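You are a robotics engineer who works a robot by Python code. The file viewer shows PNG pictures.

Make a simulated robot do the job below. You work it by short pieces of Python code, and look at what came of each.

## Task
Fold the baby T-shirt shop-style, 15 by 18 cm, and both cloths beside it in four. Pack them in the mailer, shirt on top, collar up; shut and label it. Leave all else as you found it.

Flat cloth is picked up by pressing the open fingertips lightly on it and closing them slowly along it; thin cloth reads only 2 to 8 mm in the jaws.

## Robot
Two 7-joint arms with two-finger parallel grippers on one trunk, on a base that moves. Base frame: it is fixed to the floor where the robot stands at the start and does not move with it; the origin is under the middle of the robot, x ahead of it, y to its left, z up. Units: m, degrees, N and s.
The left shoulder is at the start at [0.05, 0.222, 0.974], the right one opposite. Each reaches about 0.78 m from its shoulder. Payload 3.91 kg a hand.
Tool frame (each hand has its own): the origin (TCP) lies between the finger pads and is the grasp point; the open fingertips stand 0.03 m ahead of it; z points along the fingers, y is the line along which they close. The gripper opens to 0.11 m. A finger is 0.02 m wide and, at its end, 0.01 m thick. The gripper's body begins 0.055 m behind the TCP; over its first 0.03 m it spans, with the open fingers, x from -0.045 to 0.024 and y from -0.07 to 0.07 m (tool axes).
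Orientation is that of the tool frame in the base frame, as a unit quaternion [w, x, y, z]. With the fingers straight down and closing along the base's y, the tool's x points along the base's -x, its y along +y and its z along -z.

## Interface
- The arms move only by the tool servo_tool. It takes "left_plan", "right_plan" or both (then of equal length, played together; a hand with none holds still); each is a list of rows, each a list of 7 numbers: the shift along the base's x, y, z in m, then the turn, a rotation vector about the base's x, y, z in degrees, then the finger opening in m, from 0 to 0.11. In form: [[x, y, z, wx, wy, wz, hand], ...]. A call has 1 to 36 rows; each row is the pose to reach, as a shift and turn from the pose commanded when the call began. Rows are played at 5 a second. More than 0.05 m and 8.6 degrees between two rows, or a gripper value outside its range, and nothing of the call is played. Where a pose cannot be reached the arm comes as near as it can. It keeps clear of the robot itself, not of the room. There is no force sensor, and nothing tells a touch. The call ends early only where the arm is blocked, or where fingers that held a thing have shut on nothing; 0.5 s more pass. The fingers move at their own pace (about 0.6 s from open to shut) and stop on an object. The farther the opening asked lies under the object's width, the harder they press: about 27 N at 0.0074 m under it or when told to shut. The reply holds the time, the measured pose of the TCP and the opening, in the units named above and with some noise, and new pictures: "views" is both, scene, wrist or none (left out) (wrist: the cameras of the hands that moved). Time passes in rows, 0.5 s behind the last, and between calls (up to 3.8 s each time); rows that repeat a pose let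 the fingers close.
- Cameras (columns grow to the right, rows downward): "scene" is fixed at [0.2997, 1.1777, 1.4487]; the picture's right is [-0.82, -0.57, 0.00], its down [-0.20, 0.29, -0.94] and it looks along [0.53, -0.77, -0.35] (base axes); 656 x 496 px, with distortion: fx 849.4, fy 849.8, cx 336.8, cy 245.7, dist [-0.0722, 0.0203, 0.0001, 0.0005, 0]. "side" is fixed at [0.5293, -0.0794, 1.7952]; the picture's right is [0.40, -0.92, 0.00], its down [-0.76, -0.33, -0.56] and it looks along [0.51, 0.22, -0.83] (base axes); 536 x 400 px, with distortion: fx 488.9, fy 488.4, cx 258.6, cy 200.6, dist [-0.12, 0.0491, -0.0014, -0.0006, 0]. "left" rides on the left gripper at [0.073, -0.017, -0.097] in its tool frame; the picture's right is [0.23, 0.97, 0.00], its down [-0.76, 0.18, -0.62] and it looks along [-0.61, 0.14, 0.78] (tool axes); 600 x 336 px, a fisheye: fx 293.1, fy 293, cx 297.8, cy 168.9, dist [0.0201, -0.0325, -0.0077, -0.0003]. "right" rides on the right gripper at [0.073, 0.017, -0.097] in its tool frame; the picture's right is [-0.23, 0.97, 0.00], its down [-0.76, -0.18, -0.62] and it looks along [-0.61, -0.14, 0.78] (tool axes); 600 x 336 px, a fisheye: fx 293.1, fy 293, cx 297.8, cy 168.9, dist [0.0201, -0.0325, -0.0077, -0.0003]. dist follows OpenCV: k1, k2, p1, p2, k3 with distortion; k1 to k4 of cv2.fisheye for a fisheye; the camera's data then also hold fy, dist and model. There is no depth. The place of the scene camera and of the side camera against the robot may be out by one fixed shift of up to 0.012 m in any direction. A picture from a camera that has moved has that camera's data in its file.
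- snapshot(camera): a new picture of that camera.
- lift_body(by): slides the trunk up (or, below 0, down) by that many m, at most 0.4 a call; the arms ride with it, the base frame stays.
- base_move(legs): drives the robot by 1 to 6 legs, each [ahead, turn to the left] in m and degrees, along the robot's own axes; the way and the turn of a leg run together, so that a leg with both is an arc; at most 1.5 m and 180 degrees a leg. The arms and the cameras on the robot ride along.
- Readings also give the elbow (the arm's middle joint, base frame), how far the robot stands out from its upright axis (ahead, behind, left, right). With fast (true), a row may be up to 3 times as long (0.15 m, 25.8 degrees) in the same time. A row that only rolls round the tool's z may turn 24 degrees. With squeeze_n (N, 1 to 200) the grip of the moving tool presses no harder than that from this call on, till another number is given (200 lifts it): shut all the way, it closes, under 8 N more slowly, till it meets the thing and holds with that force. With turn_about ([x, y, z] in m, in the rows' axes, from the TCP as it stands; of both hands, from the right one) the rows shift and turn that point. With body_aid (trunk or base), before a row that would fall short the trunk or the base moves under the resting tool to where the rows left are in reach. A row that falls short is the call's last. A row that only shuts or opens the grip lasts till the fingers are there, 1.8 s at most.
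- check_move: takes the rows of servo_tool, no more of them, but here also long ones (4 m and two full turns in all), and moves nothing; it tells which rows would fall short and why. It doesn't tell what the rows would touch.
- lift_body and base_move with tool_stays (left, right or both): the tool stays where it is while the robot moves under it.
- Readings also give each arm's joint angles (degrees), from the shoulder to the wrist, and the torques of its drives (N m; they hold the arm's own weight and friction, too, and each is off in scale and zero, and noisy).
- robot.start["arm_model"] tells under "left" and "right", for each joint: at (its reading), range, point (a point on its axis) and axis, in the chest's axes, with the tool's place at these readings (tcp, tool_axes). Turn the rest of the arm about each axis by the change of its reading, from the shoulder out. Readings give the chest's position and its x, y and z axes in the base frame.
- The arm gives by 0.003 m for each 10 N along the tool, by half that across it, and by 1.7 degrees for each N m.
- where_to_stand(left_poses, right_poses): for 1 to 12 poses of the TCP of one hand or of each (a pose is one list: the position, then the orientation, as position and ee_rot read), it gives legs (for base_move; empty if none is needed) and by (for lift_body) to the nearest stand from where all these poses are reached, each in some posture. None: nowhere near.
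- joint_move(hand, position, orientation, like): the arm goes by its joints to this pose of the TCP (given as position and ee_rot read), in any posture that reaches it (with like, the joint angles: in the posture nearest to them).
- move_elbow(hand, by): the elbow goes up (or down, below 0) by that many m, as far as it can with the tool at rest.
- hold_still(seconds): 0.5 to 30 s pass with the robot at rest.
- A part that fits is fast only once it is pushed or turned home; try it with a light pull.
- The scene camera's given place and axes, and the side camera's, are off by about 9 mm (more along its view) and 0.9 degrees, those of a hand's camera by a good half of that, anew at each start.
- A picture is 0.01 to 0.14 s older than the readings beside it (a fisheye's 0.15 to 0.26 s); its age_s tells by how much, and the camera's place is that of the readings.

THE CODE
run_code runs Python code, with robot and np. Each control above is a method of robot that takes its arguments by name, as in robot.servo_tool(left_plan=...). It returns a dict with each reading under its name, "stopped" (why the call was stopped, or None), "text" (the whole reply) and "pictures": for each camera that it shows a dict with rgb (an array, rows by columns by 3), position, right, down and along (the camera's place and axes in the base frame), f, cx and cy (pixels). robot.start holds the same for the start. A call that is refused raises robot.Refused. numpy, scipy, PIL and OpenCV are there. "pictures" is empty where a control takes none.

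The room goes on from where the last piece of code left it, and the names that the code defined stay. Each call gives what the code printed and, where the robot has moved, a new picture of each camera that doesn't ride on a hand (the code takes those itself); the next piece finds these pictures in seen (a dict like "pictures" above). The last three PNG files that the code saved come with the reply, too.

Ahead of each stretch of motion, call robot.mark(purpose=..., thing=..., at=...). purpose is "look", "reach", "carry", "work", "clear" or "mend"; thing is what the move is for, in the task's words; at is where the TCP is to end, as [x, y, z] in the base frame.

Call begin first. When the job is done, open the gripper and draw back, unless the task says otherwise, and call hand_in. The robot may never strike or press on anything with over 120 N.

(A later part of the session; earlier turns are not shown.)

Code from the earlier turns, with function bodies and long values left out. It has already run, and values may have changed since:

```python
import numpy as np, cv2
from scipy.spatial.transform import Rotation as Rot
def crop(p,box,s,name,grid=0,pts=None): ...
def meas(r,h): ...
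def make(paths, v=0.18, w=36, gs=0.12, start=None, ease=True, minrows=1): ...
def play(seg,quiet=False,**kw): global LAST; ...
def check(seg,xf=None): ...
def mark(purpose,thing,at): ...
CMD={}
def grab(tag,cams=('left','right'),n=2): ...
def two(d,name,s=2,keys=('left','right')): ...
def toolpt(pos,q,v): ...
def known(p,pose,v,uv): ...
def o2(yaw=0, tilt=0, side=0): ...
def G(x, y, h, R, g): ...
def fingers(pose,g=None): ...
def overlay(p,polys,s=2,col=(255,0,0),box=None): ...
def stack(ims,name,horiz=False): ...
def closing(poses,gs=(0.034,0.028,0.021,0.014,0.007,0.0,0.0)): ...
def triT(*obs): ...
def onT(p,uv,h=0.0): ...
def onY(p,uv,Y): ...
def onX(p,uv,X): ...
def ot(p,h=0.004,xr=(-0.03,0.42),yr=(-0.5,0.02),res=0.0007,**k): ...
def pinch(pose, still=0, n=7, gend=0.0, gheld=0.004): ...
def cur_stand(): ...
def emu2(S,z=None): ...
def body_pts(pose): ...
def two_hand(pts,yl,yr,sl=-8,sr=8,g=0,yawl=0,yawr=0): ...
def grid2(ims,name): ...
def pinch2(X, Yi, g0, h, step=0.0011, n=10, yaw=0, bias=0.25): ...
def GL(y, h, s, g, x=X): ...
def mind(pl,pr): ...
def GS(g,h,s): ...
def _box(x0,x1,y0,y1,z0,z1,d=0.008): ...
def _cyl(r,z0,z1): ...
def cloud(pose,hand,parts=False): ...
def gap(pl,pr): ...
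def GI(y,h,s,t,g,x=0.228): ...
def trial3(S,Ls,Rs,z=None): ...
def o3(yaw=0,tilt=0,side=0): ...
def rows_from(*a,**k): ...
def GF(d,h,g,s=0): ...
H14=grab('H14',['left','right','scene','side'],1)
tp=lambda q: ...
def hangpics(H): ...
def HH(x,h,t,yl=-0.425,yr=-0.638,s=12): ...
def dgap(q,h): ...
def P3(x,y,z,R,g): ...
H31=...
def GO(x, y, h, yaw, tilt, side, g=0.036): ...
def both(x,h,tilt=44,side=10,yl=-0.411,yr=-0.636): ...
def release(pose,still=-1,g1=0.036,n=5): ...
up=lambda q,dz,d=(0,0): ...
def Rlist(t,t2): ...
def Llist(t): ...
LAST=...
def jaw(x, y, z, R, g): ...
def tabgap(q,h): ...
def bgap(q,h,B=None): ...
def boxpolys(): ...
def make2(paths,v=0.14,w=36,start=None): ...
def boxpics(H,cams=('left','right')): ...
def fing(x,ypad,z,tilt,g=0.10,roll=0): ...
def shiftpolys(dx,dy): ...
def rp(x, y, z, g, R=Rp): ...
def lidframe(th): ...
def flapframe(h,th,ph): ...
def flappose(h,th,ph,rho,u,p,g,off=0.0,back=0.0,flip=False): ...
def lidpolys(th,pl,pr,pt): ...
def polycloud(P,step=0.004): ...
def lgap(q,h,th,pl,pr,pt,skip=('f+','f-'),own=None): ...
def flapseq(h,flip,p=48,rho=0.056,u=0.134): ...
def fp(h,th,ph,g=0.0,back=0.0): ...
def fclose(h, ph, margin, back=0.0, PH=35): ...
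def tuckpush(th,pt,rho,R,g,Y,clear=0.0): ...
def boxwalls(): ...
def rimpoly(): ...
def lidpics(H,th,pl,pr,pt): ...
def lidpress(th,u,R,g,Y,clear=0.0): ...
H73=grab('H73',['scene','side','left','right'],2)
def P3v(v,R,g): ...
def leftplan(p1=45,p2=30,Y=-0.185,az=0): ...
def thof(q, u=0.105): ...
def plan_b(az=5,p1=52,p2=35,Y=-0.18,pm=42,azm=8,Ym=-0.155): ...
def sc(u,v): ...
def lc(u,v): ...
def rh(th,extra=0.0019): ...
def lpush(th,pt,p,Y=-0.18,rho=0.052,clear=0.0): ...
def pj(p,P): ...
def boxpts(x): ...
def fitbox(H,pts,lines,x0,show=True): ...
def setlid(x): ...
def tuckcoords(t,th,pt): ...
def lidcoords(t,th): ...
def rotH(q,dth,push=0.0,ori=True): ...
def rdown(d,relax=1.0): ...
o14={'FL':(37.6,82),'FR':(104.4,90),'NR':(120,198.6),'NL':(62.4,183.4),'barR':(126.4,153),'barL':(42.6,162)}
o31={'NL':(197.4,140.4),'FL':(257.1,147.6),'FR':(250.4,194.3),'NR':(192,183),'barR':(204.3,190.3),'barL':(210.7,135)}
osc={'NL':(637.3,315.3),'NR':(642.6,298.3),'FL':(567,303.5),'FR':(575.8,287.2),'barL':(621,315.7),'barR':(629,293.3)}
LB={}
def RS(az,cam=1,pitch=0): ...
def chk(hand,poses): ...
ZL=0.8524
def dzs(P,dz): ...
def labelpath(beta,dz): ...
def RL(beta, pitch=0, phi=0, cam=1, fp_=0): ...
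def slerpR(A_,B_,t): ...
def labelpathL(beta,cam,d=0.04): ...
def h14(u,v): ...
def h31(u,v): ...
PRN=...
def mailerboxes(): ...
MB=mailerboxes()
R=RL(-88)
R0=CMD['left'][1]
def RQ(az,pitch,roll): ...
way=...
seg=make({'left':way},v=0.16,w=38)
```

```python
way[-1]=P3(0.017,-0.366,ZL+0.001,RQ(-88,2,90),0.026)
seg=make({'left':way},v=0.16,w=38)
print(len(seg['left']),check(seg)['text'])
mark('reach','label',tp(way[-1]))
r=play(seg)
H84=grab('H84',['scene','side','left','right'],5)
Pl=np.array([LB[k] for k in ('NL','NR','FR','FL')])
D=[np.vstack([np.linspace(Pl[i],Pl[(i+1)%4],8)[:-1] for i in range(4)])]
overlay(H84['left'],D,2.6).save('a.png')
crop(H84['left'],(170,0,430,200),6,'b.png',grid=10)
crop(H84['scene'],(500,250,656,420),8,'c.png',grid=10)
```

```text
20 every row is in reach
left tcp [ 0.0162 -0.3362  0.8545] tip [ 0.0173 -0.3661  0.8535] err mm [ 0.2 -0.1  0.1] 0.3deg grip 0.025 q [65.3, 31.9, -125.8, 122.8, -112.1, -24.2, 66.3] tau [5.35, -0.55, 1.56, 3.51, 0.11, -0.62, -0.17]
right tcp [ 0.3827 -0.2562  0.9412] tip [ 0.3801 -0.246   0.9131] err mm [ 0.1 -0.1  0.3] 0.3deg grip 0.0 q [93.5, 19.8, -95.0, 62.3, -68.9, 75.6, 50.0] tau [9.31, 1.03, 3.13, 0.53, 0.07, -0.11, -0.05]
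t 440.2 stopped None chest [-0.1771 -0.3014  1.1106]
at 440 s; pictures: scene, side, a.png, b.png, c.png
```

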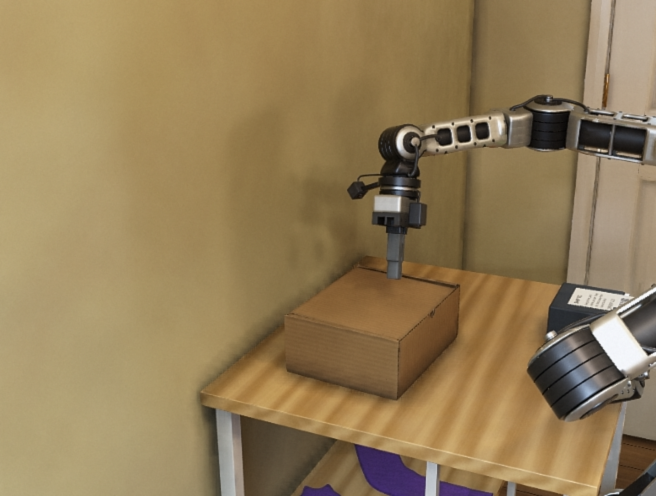

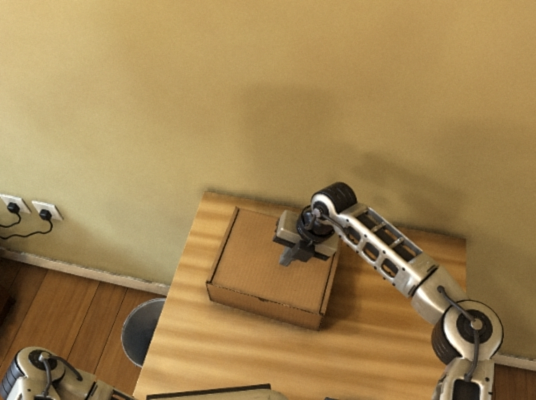

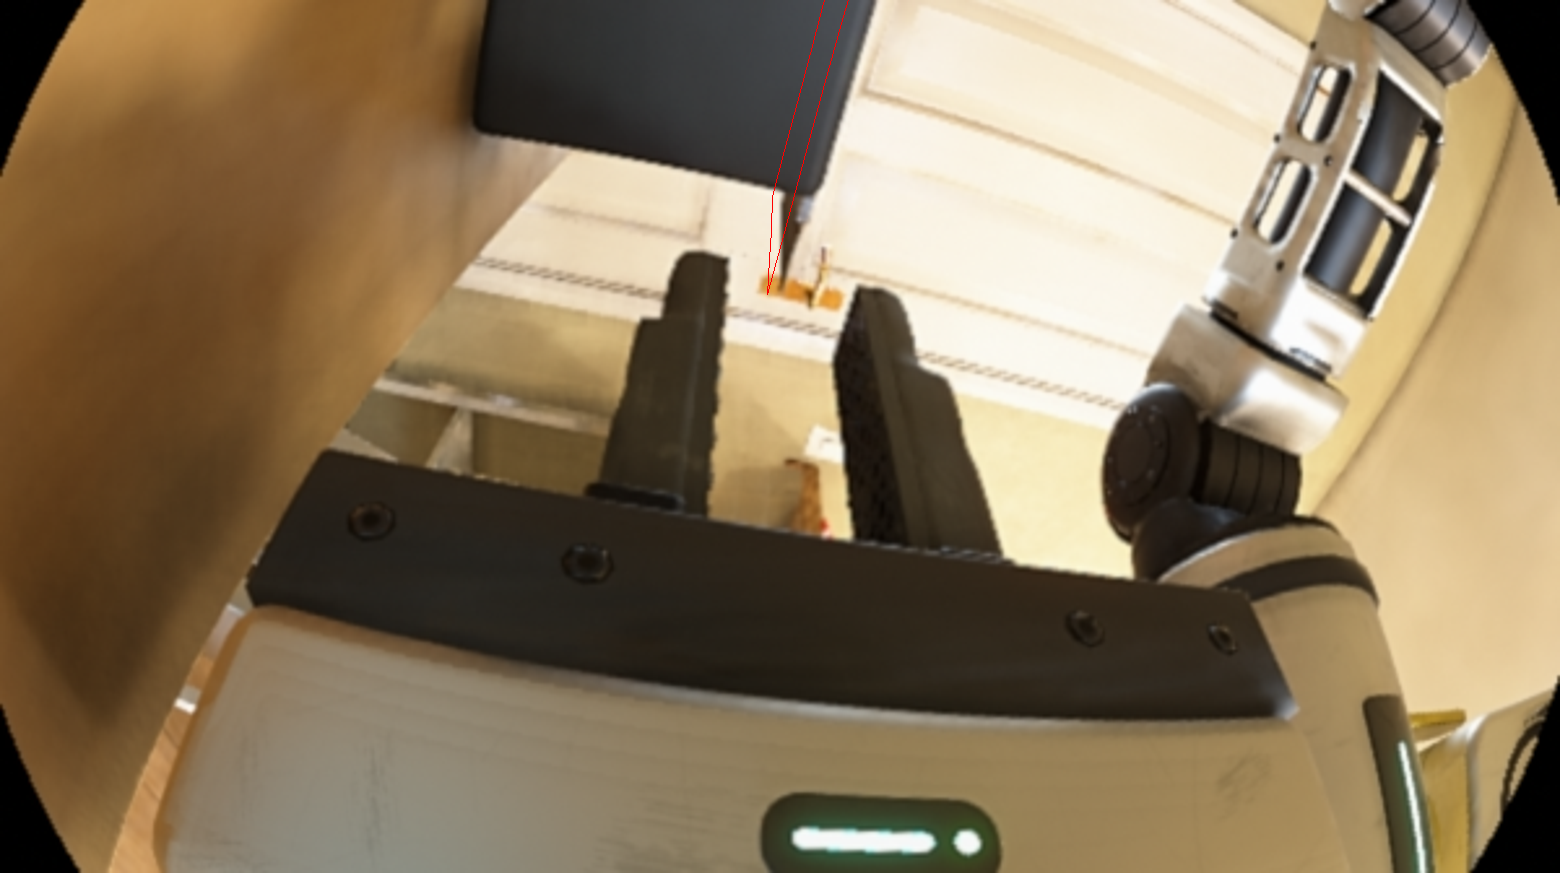

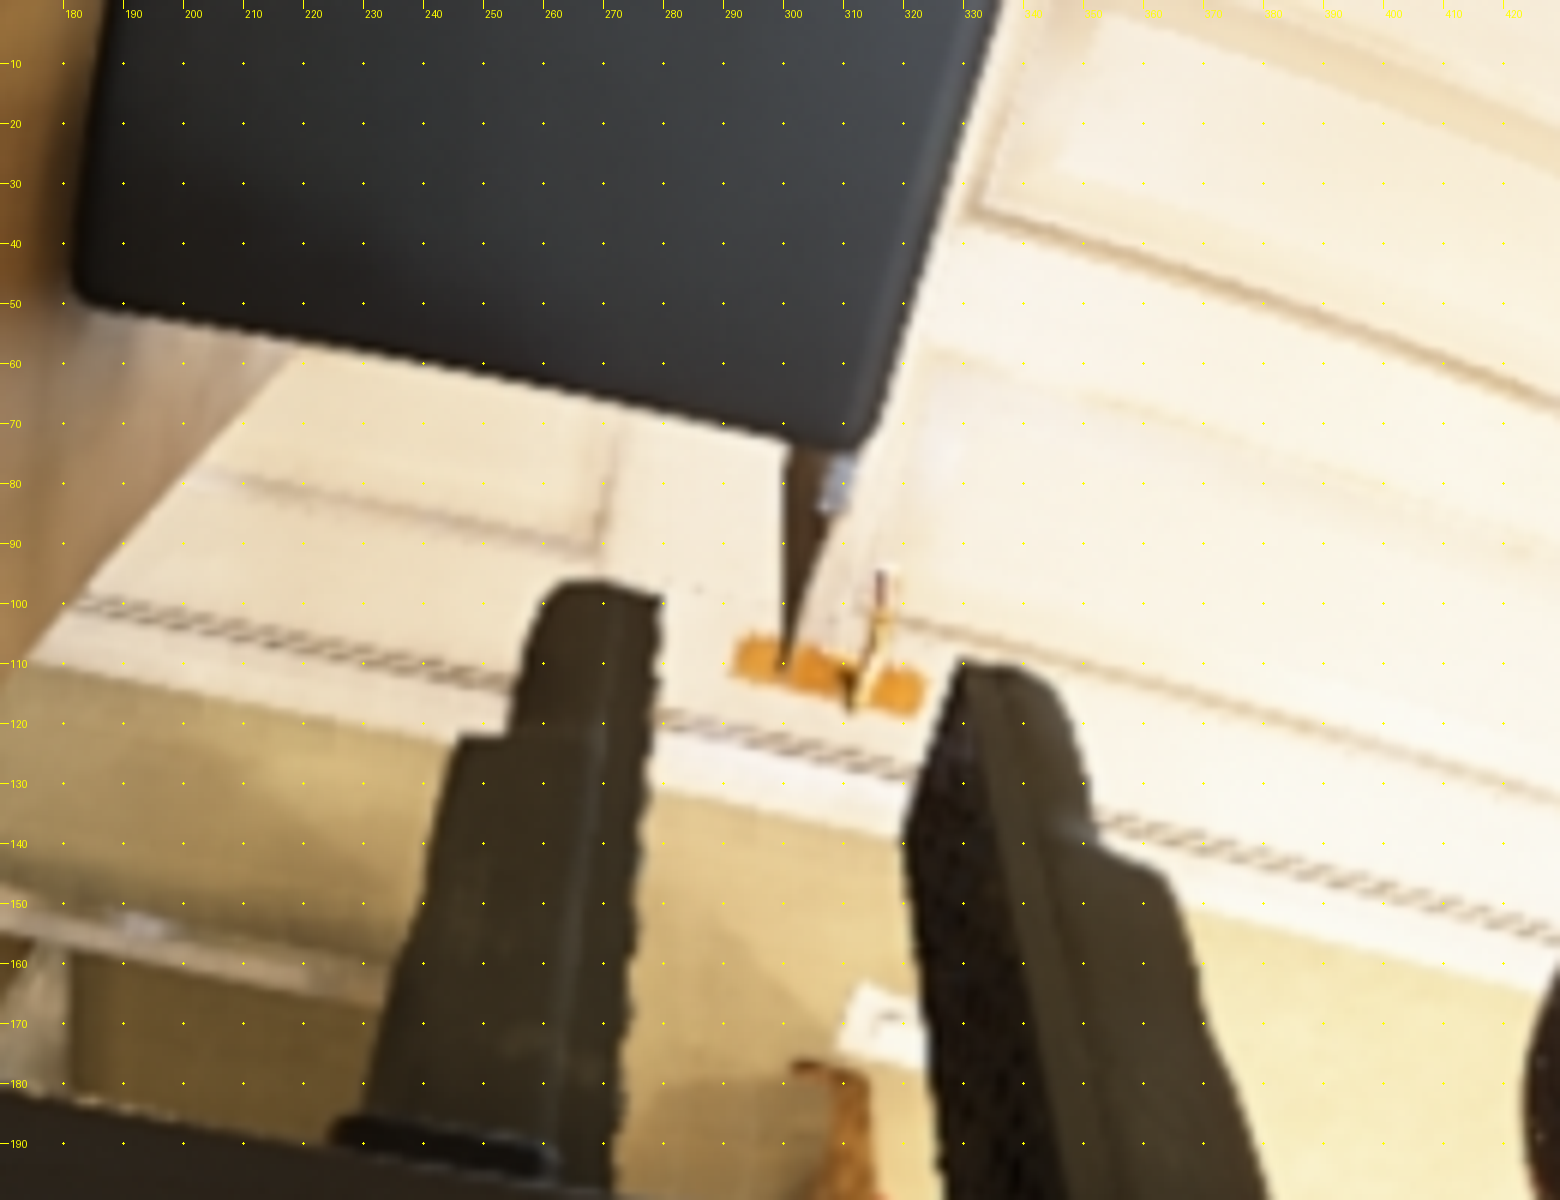

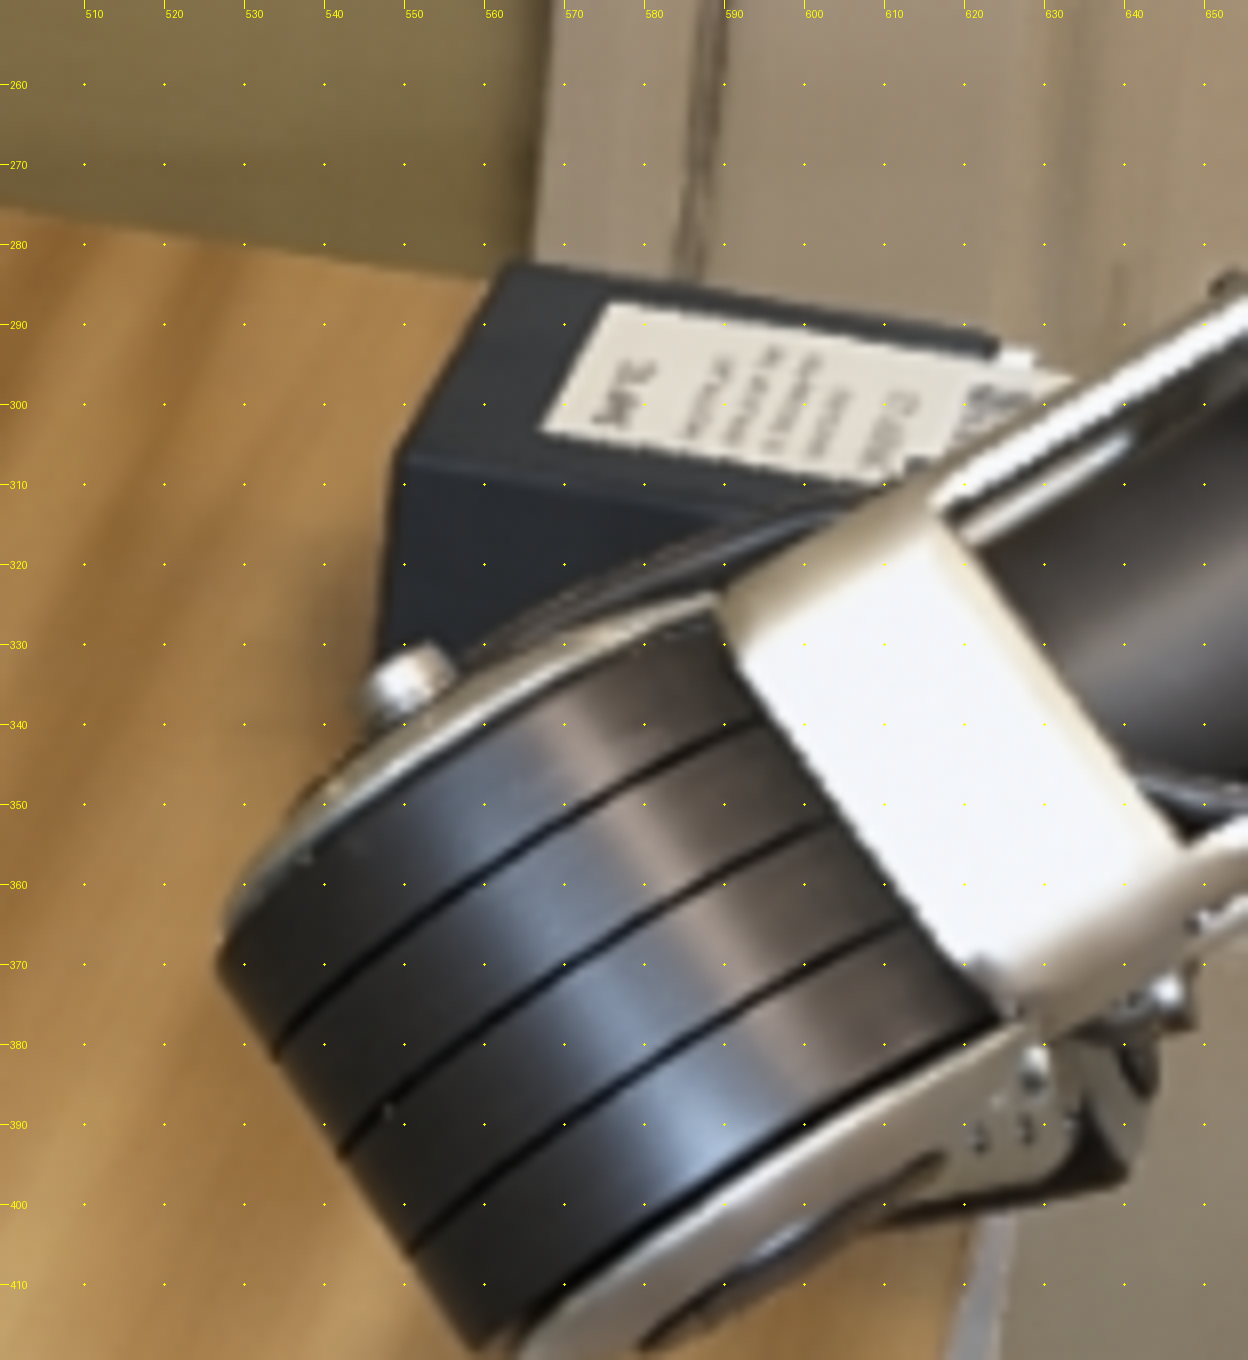

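```python
Lc=H84['left']
m=meas(LAST,'left') if 'meas' in globals() else None
pL=np.array([0.0162,-0.3362,0.8545]); RLm=CMD['left'][1]
def tool2T(v): return CMD['left'][0]+RLm@np.array(v)
for s in (1,-1):
    print('finger tip corner',s,pj(Lc,tool2T([0.01,s*0.0125,0.03]))[0], 'z',tool2T([0.01,s*0.0125,0.03]))
print('NL on Y',onY(Lc,(300.3,112.5),-0.3934))
print('NL on X',onX(Lc,(300.3,112.5),0.0062))
print('edge pt',onX(Lc,(300.3,76),0.0062))
print('bar front',onY(Lc,(309.5,85),-0.381),onY(Lc,(305.8,84),-0.381),onY(Lc,(312,75),-0.381))
print('printer corner',onY(Lc,(300,72.7),-0.373),onY(Lc,(200,52.7),-0.373),onY(Lc,(323,42),-0.375),onY(Lc,(181.5,45),-0.373))
print(triT((H14['right'],np.array(o14['NL'])-0.4),(H31['right'],np.array(o31['NL'])-0.4),(H73['scene'],osc['NL']),(Lc,(300.3,112.5))))
```

```text
finger tip corner 1 [328.7113 106.3153] z [ 0.027  -0.3661  0.8659]
finger tip corner -1 [281.0074  96.2057] z [ 0.027  -0.3652  0.8409]
NL on Y [ 0.0073 -0.3934  0.8555]
NL on X [ 0.0062 -0.3957  0.8558]
edge pt [ 0.0062 -0.4684  0.8554]
bar front [ 0.0307 -0.381   0.8551] [ 0.0307 -0.381   0.853 ] [ 0.0367 -0.381   0.8549]
printer corner [ 0.0389 -0.373   0.8478] [ 0.0393 -0.373   0.7949] [ 0.057  -0.375   0.8551] [ 0.0421 -0.373   0.7842]
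(array([ 0.0069, -0.3935,  0.8535]), array([1.3, 1.4, 1.8, 2.1]))
at 440 s; pictures: none, as the robot has not moved
```

```python
ZL=0.8553; XG,YG=0.0178,-0.4334
def RLb(pitch=0,phi=0,fpitch=1): return RL(-88,pitch,phi,1,fpitch)
g0=P3(XG,YG,ZL,RLb(),0.022)
seg=make({'left':[P3(XG-0.0008,-0.395,ZL+0.0003,RLb(),0.024),g0]},v=0.08,w=30)
for a in seg['left']: print(np.round(tp(a),4),tabgap(a,'left'),bgap(a,'left',PRN))
seg['left']+= [(g0[0],g0[1],g) for g in (0.012,0.0,0.0)]
print(check(seg)['text'])
mark('reach','label',tp(g0))
r=play(seg)
q=P3(XG+0.001,YG,ZL+0.008,RLb(5),0.0)
seg=make({'left':[q]},v=0.02,w=15)
mark('work','label',tp(q))
r=play(seg)
H85=grab('H85',['scene','side','left','right'],5)
overlay(H85['left'],D,2.6).save('a.png')
crop(H85['left'],(170,0,430,200),6,'b.png',grid=10)
crop(H85['scene'],(500,250,656,420),8,'c.png',grid=10)
```

```text
[ 0.017  -0.3727  0.8541] 0.0212 (0.0101, 'f-', 'bar')
[ 0.017  -0.3862  0.8552] 0.0217 (0.0051, 'f-', 'bar')
[ 0.017  -0.3997  0.8556] 0.0216 (0.0034, 'f-', 'bar')
[ 0.0172 -0.4132  0.8556] 0.0216 (0.003, 'f-', 'bar')
[ 0.0176 -0.4267  0.8554] 0.0214 (0.0025, 'f-', 'bar')
[ 0.0178 -0.4334  0.8553] 0.0213 (0.0023, 'f-', 'bar')
every row is in reach
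left tcp [ 0.0169 -0.4035  0.8566] tip [ 0.018  -0.4335  0.8563] err mm [ 0.1 -0.1  0.8] 0.4deg grip 0.0003 q [53.9, 22.5, -113.8, 117.3, -99.8, -15.5, 52.5] tau [4.44, -1.89, 1.94, 3.46, 0.2, -0.3, -0.16]
right tcp [ 0.3827 -0.2562  0.9411] tip [ 0.3801 -0.246   0.913 ] err mm [ 0.1 -0.1  0.2] 0.3deg grip 0.0 q [93.5, 19.8, -95.0, 62.3, -68.9, 75.6, 50.0] tau [9.15, 1.0, 3.19, -0.24, -0.02, -0.09, -0.05]
t 442.7 stopped None chest [-0.1771 -0.3014  1.1106]
left tcp [ 0.0178 -0.4034  0.8635] tip [ 0.0189 -0.4334  0.8629] err mm [ 0.   0.  -0.4] 0.3deg grip 0.0003 q [54.1, 23.0, -112.6, 118.6, -96.5, -13.8, 54.6] tau [4.29, -1.46, 2.11, 3.9, 0.07, -0.47, -0.19]
right tcp [ 0.3828 -0.2562  0.941 ] tip [ 0.3802 -0.246   0.9129] err mm [ 0.2 -0.1  0.1] 0.3deg grip 0.0 q [93.5, 19.8, -95.0, 62.3, -68.9, 75.6, 50.0] tau [9.62, 0.95, 3.34, 0.13, -0.03, -0.14, -0.04]
t 443.7 stopped None chest [-0.177  -0.3014  1.1106]
at 444 s; pictures: scene, side, a.png, b.png, c.png
```

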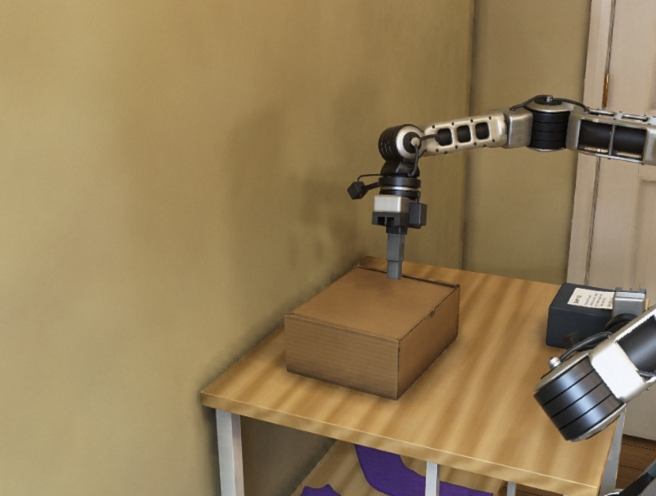

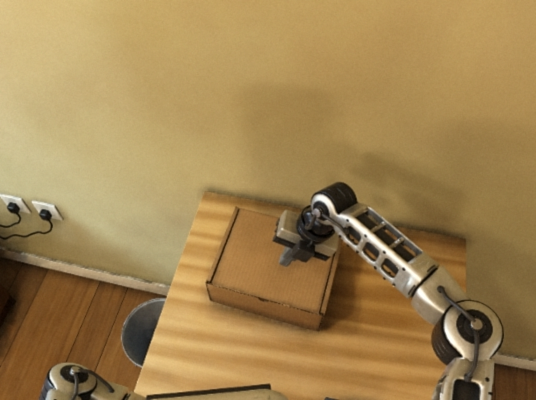

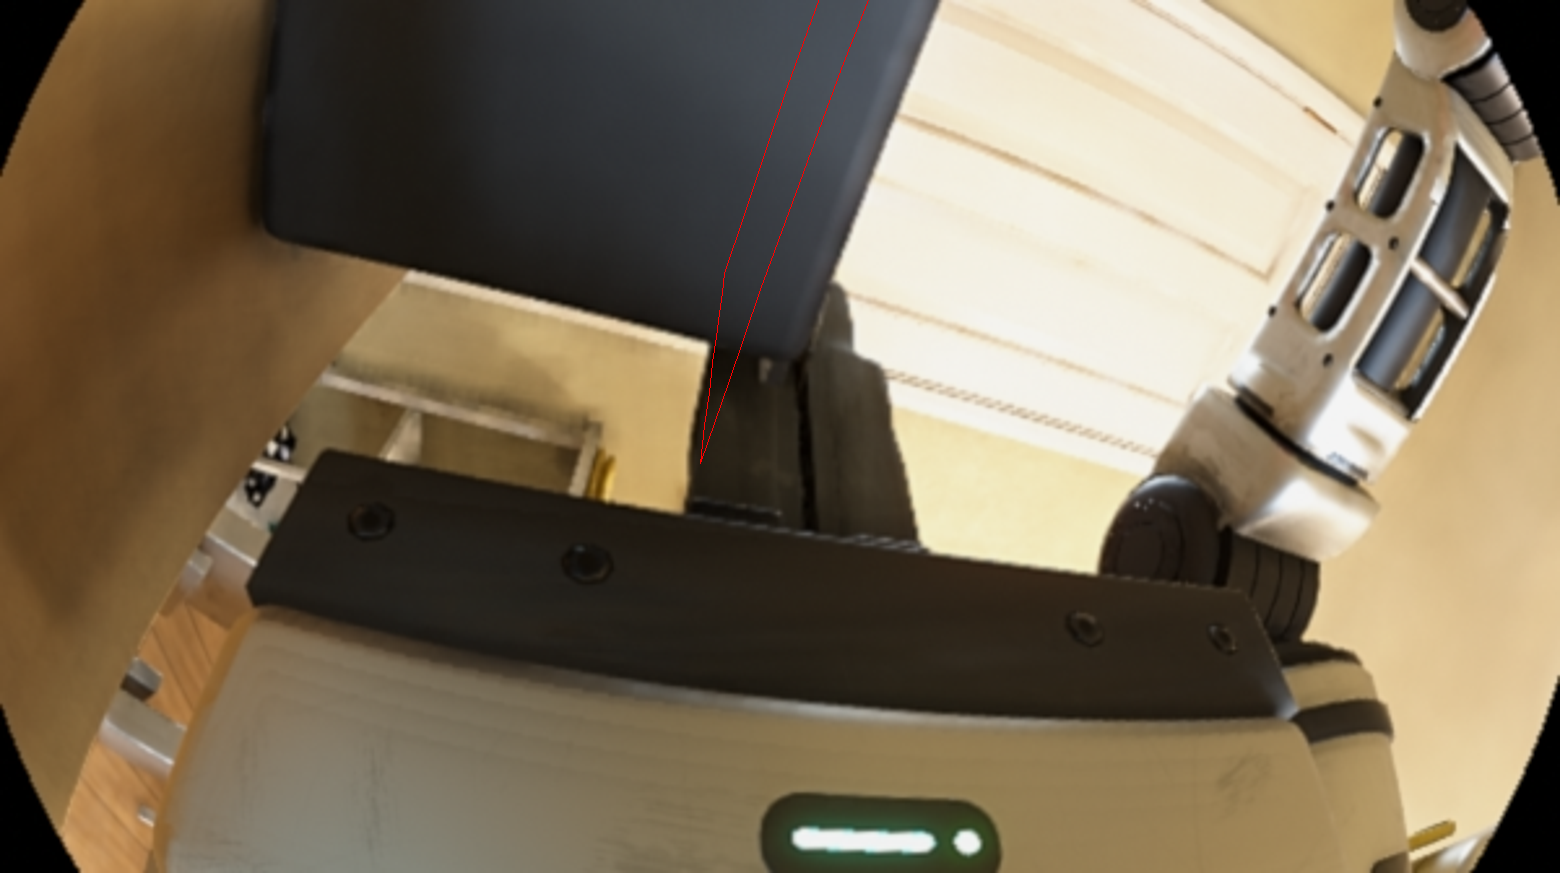

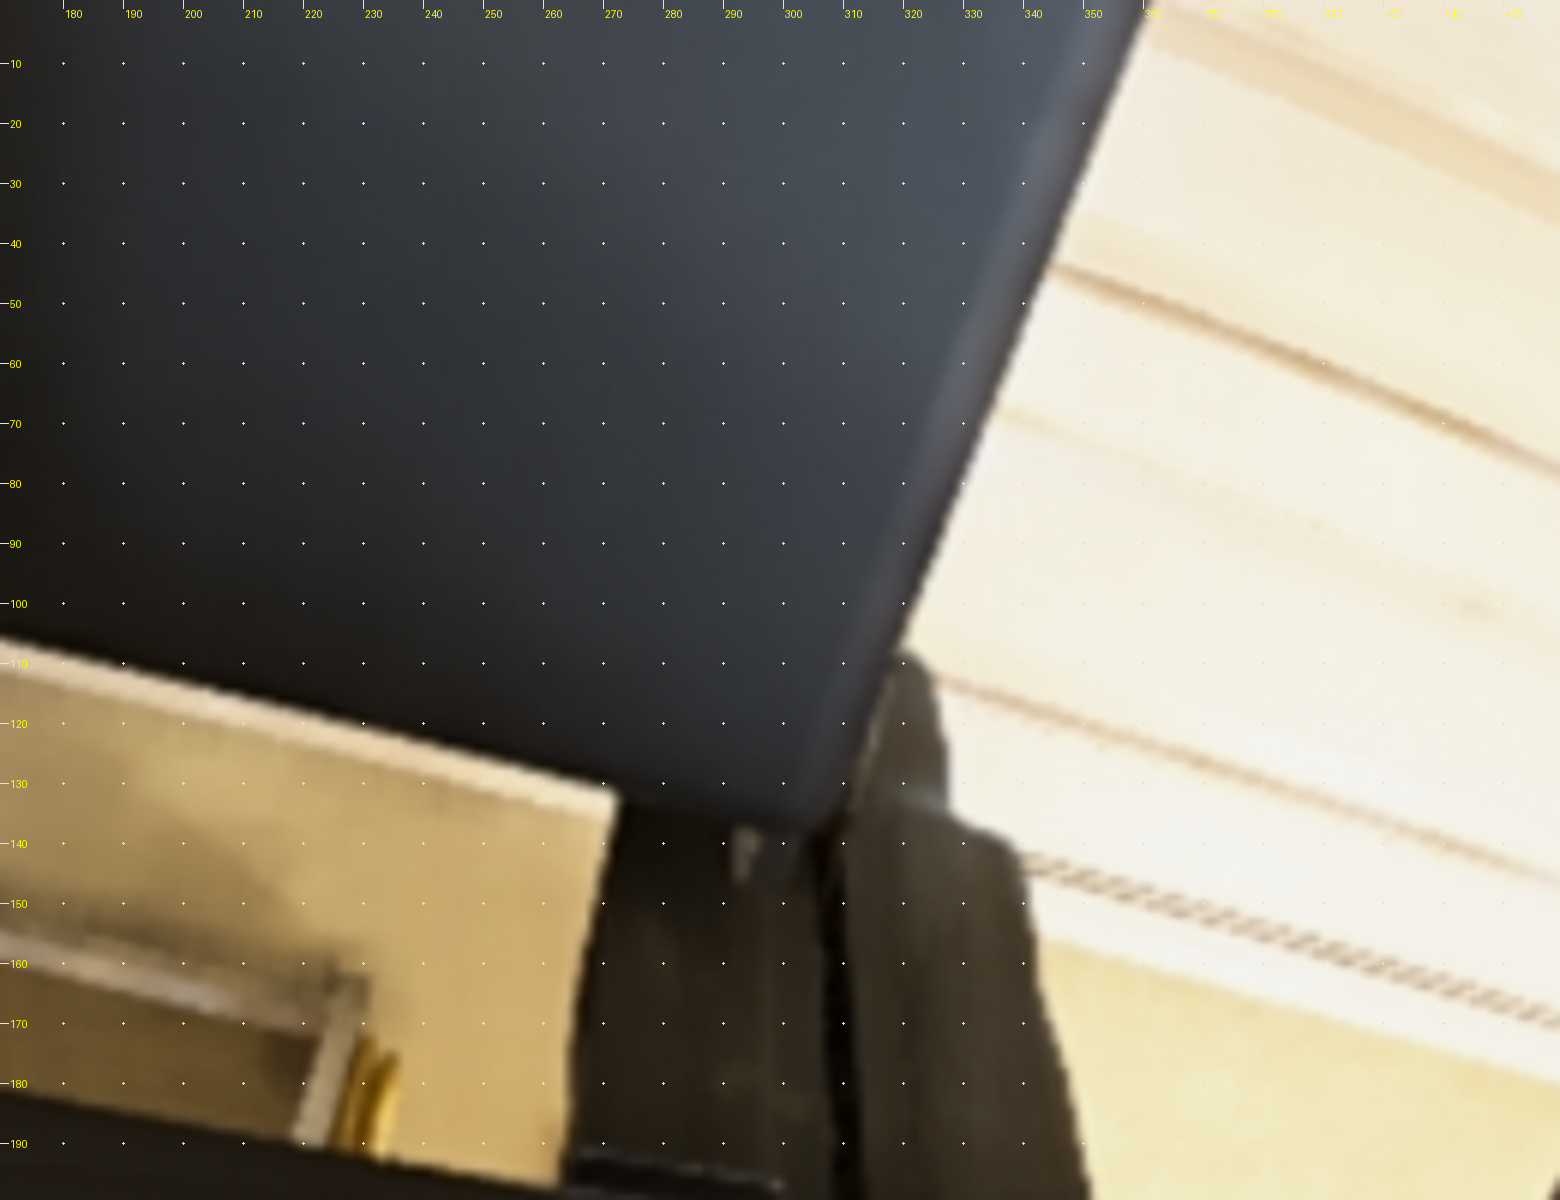

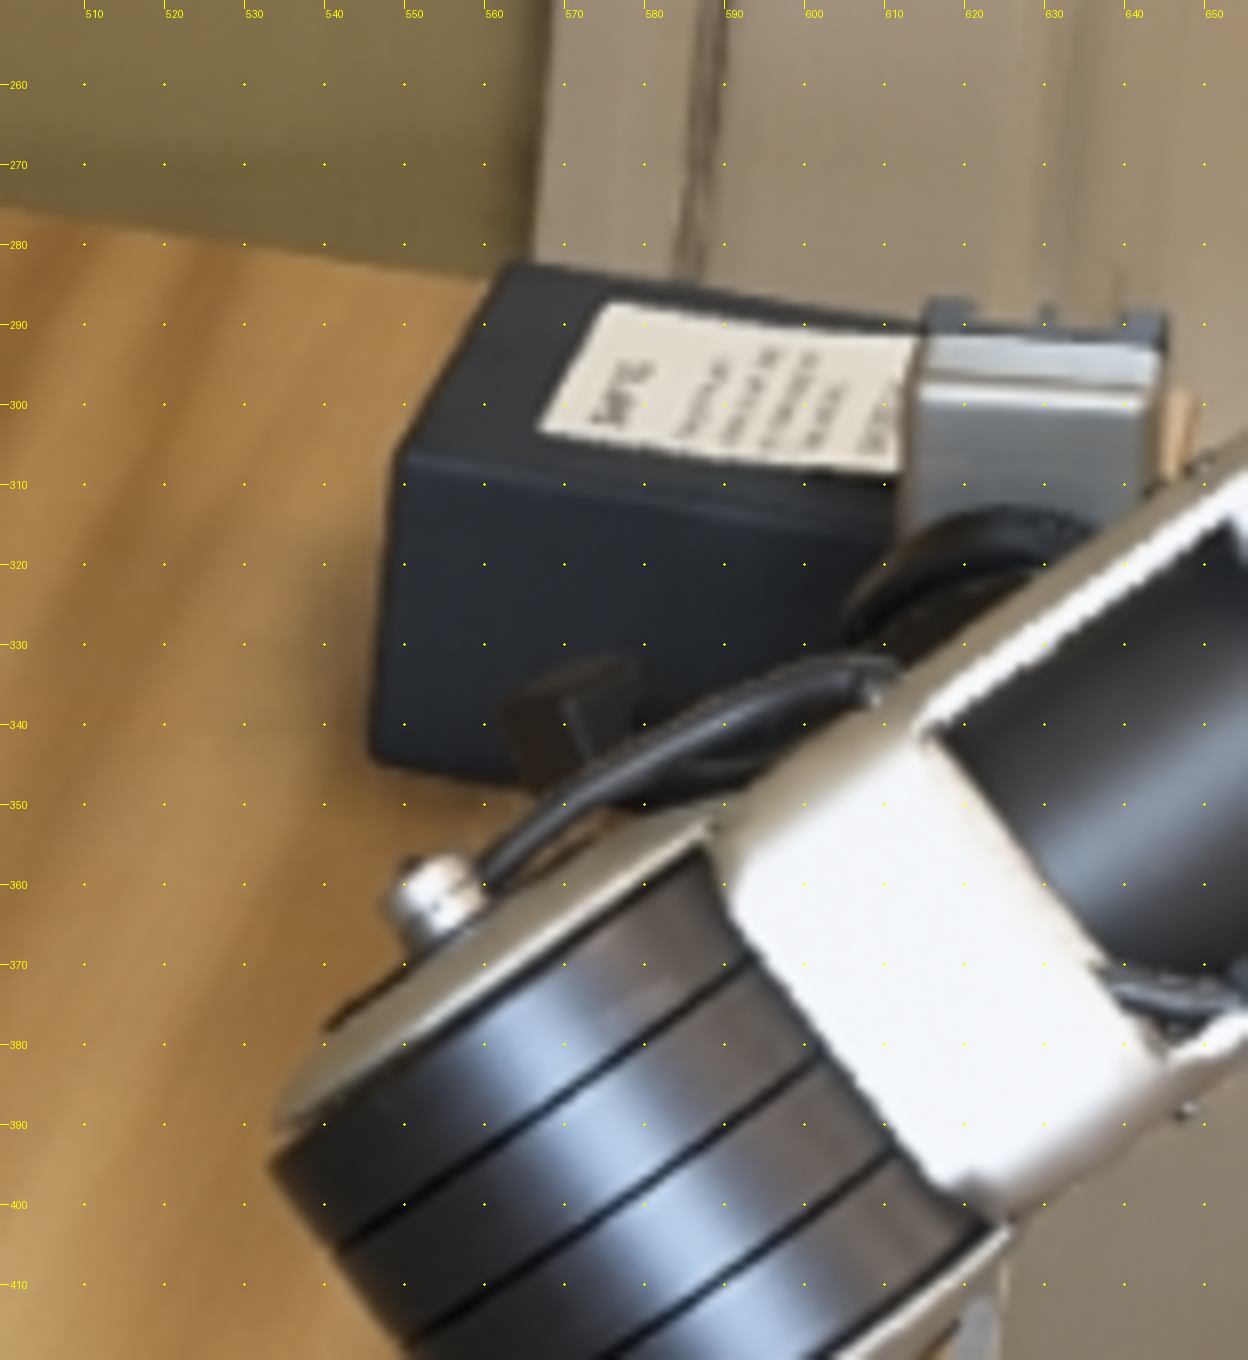

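```python
peel=[P3(XG+dd,YG+dy,ZL+h,RLb(p,ph),0.0) for h,dd,dy,p,ph in ((0.022,0.003,0,11,0),(0.05,0.018,0,18,0),(0.078,0.042,0,22,0),(0.105,0.072,0.002,20,2))]
seg=make({'left':peel},v=0.06,w=25)
print(check(seg)['text'])
for a in seg['left']: print(np.round(tp(a),4),tabgap(a,'left'),bgap(a,'left',PRN),gap(a,CMD['right'])[0])
mark('work','label',tp(peel[-1]))
r=play(seg)
H86=grab('H86',['scene','side','left','right'],5)
two({'left':H86['left'],'right':H86['right']},'a.png')
crop(H86['scene'],(470,200,656,400),7,'c.png',grid=10)
```

```text
every row is in reach
[ 0.0193 -0.4334  0.8689] 0.0326 (0.0028, 'f-', 'bar') 0.2646
[ 0.0214 -0.4334  0.8795] 0.0424 (0.0082, 'f-', 'bar') 0.2616
[ 0.0257 -0.4334  0.8896] 0.0521 (0.0178, 'f-', 'bar') 0.2555
[ 0.0318 -0.4334  0.8993] 0.0616 (0.0262, 'rail', 'body') 0.2482
[ 0.038  -0.4334  0.9085] 0.068 (0.0263, 'rail', 'body') 0.2407
[ 0.0449 -0.4334  0.9172] 0.0752 (0.0275, 'rail', 'body') 0.2321
[ 0.0524 -0.4334  0.9256] 0.082 (0.0309, 'rail', 'body') 0.2231
[ 0.0602 -0.4334  0.9337] 0.0886 (0.0358, 'rail', 'body') 0.2141
[ 0.0683 -0.4332  0.9416] 0.0973 (0.0417, 'rail', 'body') 0.2041
[ 0.0767 -0.4326  0.9492] 0.1057 (0.0482, 'rail', 'body') 0.194
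[ 0.0854 -0.4318  0.9567] 0.1138 (0.0549, 'rail', 'body') 0.1839
[ 0.0898 -0.4314  0.9603] 0.1178 (0.0582, 'rail', 'body') 0.1789
left tcp [ 0.0876 -0.4018  0.9608] tip [ 0.0895 -0.4317  0.9599] err mm [-0.4 -0.3 -0.4] 0.2deg grip 0.0003 q [68.8, 23.6, -102.1, 122.7, -65.2, -7.2, 58.1] tau [6.4, -1.01, 2.93, 1.86, 0.04, -0.43, -0.08]
right tcp [ 0.3827 -0.2563  0.9411] tip [ 0.3801 -0.2461  0.913 ] err mm [ 0.1 -0.2  0.2] 0.3deg grip 0.0 q [93.5, 19.8, -95.0, 62.3, -68.9, 75.6, 50.0] tau [9.51, 1.08, 3.27, 0.8, -0.03, -0.07, -0.04]
t 446.7 stopped None chest [-0.1771 -0.3014  1.1106]
at 447 s; pictures: scene, side, a.png, c.png
```

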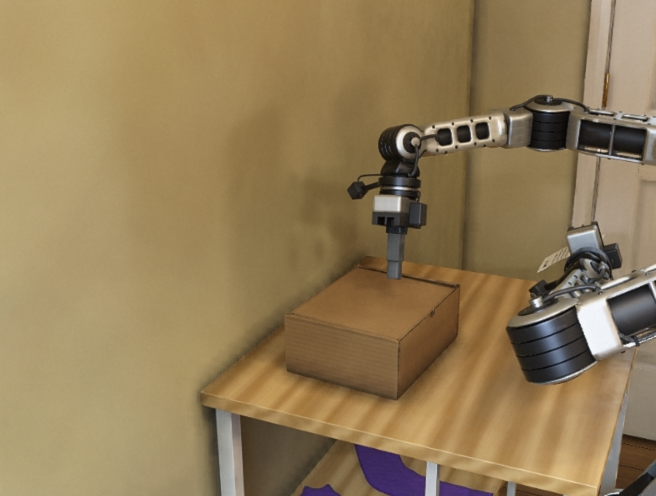

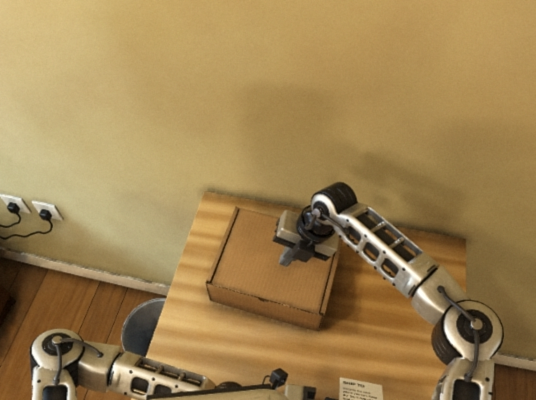

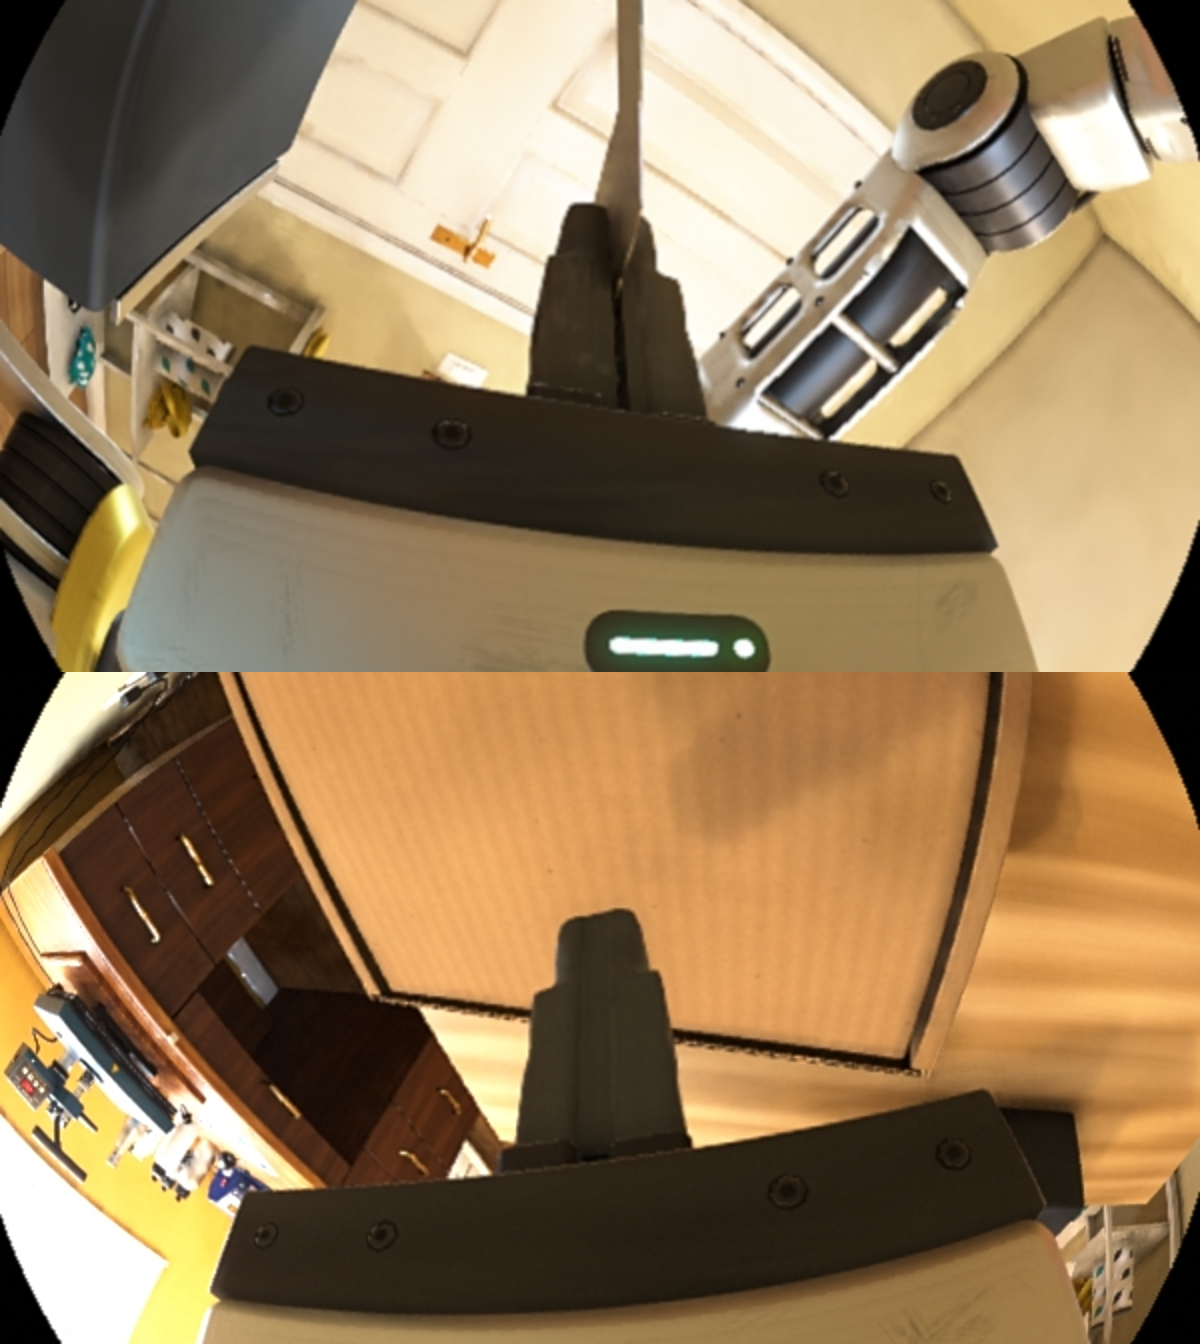

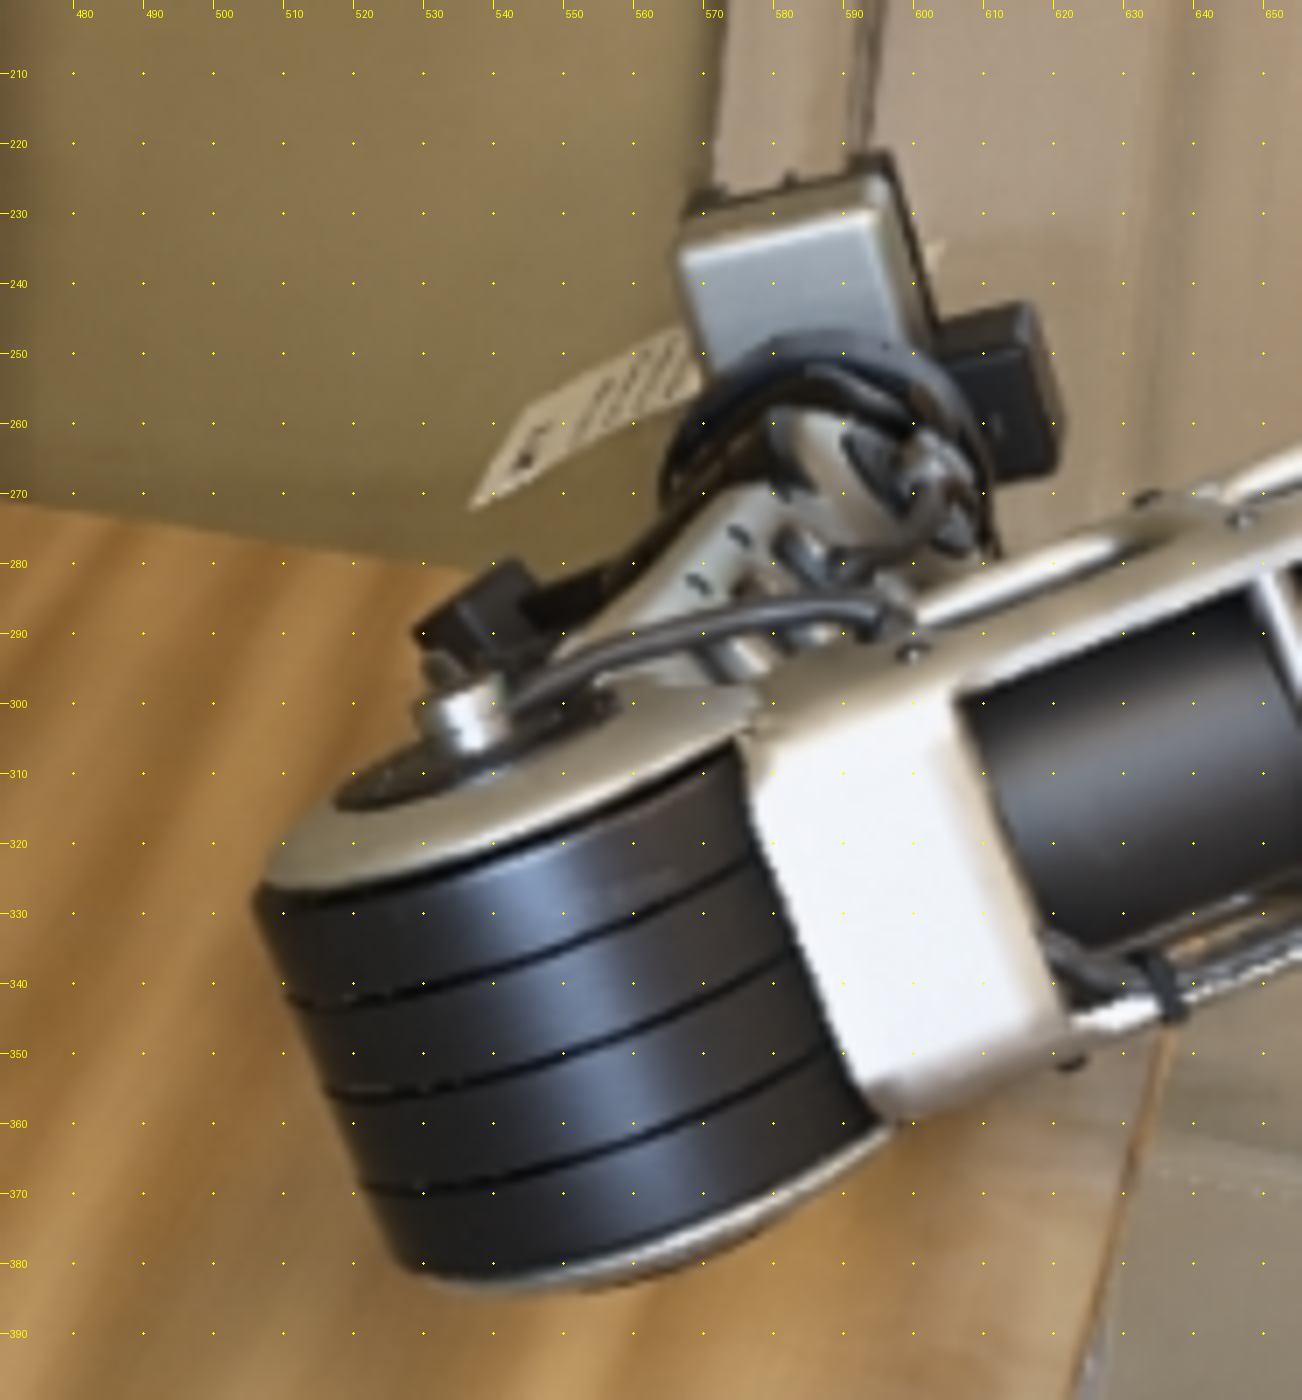

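```python
crop(H86['side'],(320,360,400,400),14,'a.png',grid=5)
fl=triT((H86['scene'],(536.7,272.3)),(H86['side'],(339.5,378.3)))
fr=triT((H86['scene'],(544.7,257.5)),(H86['side'],(382,385)))
print(fl,fr)
tl=tp(CMD['left']); Rl=CMD['left'][1]
for p in (fl[0],fr[0]): print(Rl.T@(p-tl), p-tl)
print([ (k,np.round(RLb().T@(LB[k]+[0,0,0.003]-np.array([XG,YG,ZL])),4)) for k in ('NL','NR','FL','FR')])
```

```text
(array([ 0.1764, -0.3932,  0.9005]), array([1.6, 1.6])) (array([ 0.1792, -0.4701,  0.9004]), array([0.8, 0.8]))
[ 0.1042 -0.0267 -0.0311] [ 0.0866  0.0382 -0.0598]
[ 0.1017 -0.0254  0.0458] [ 0.0894 -0.0387 -0.0599]
[('NL', array([-0.0102, -0.0008, -0.0404])), ('NR', array([-0.0132,  0.0007,  0.0357])), ('FL', array([ 0.1054, -0.0003, -0.0358])), ('FR', array([0.1014, 0.001 , 0.0419]))]
at 447 s; pictures: a.png
```

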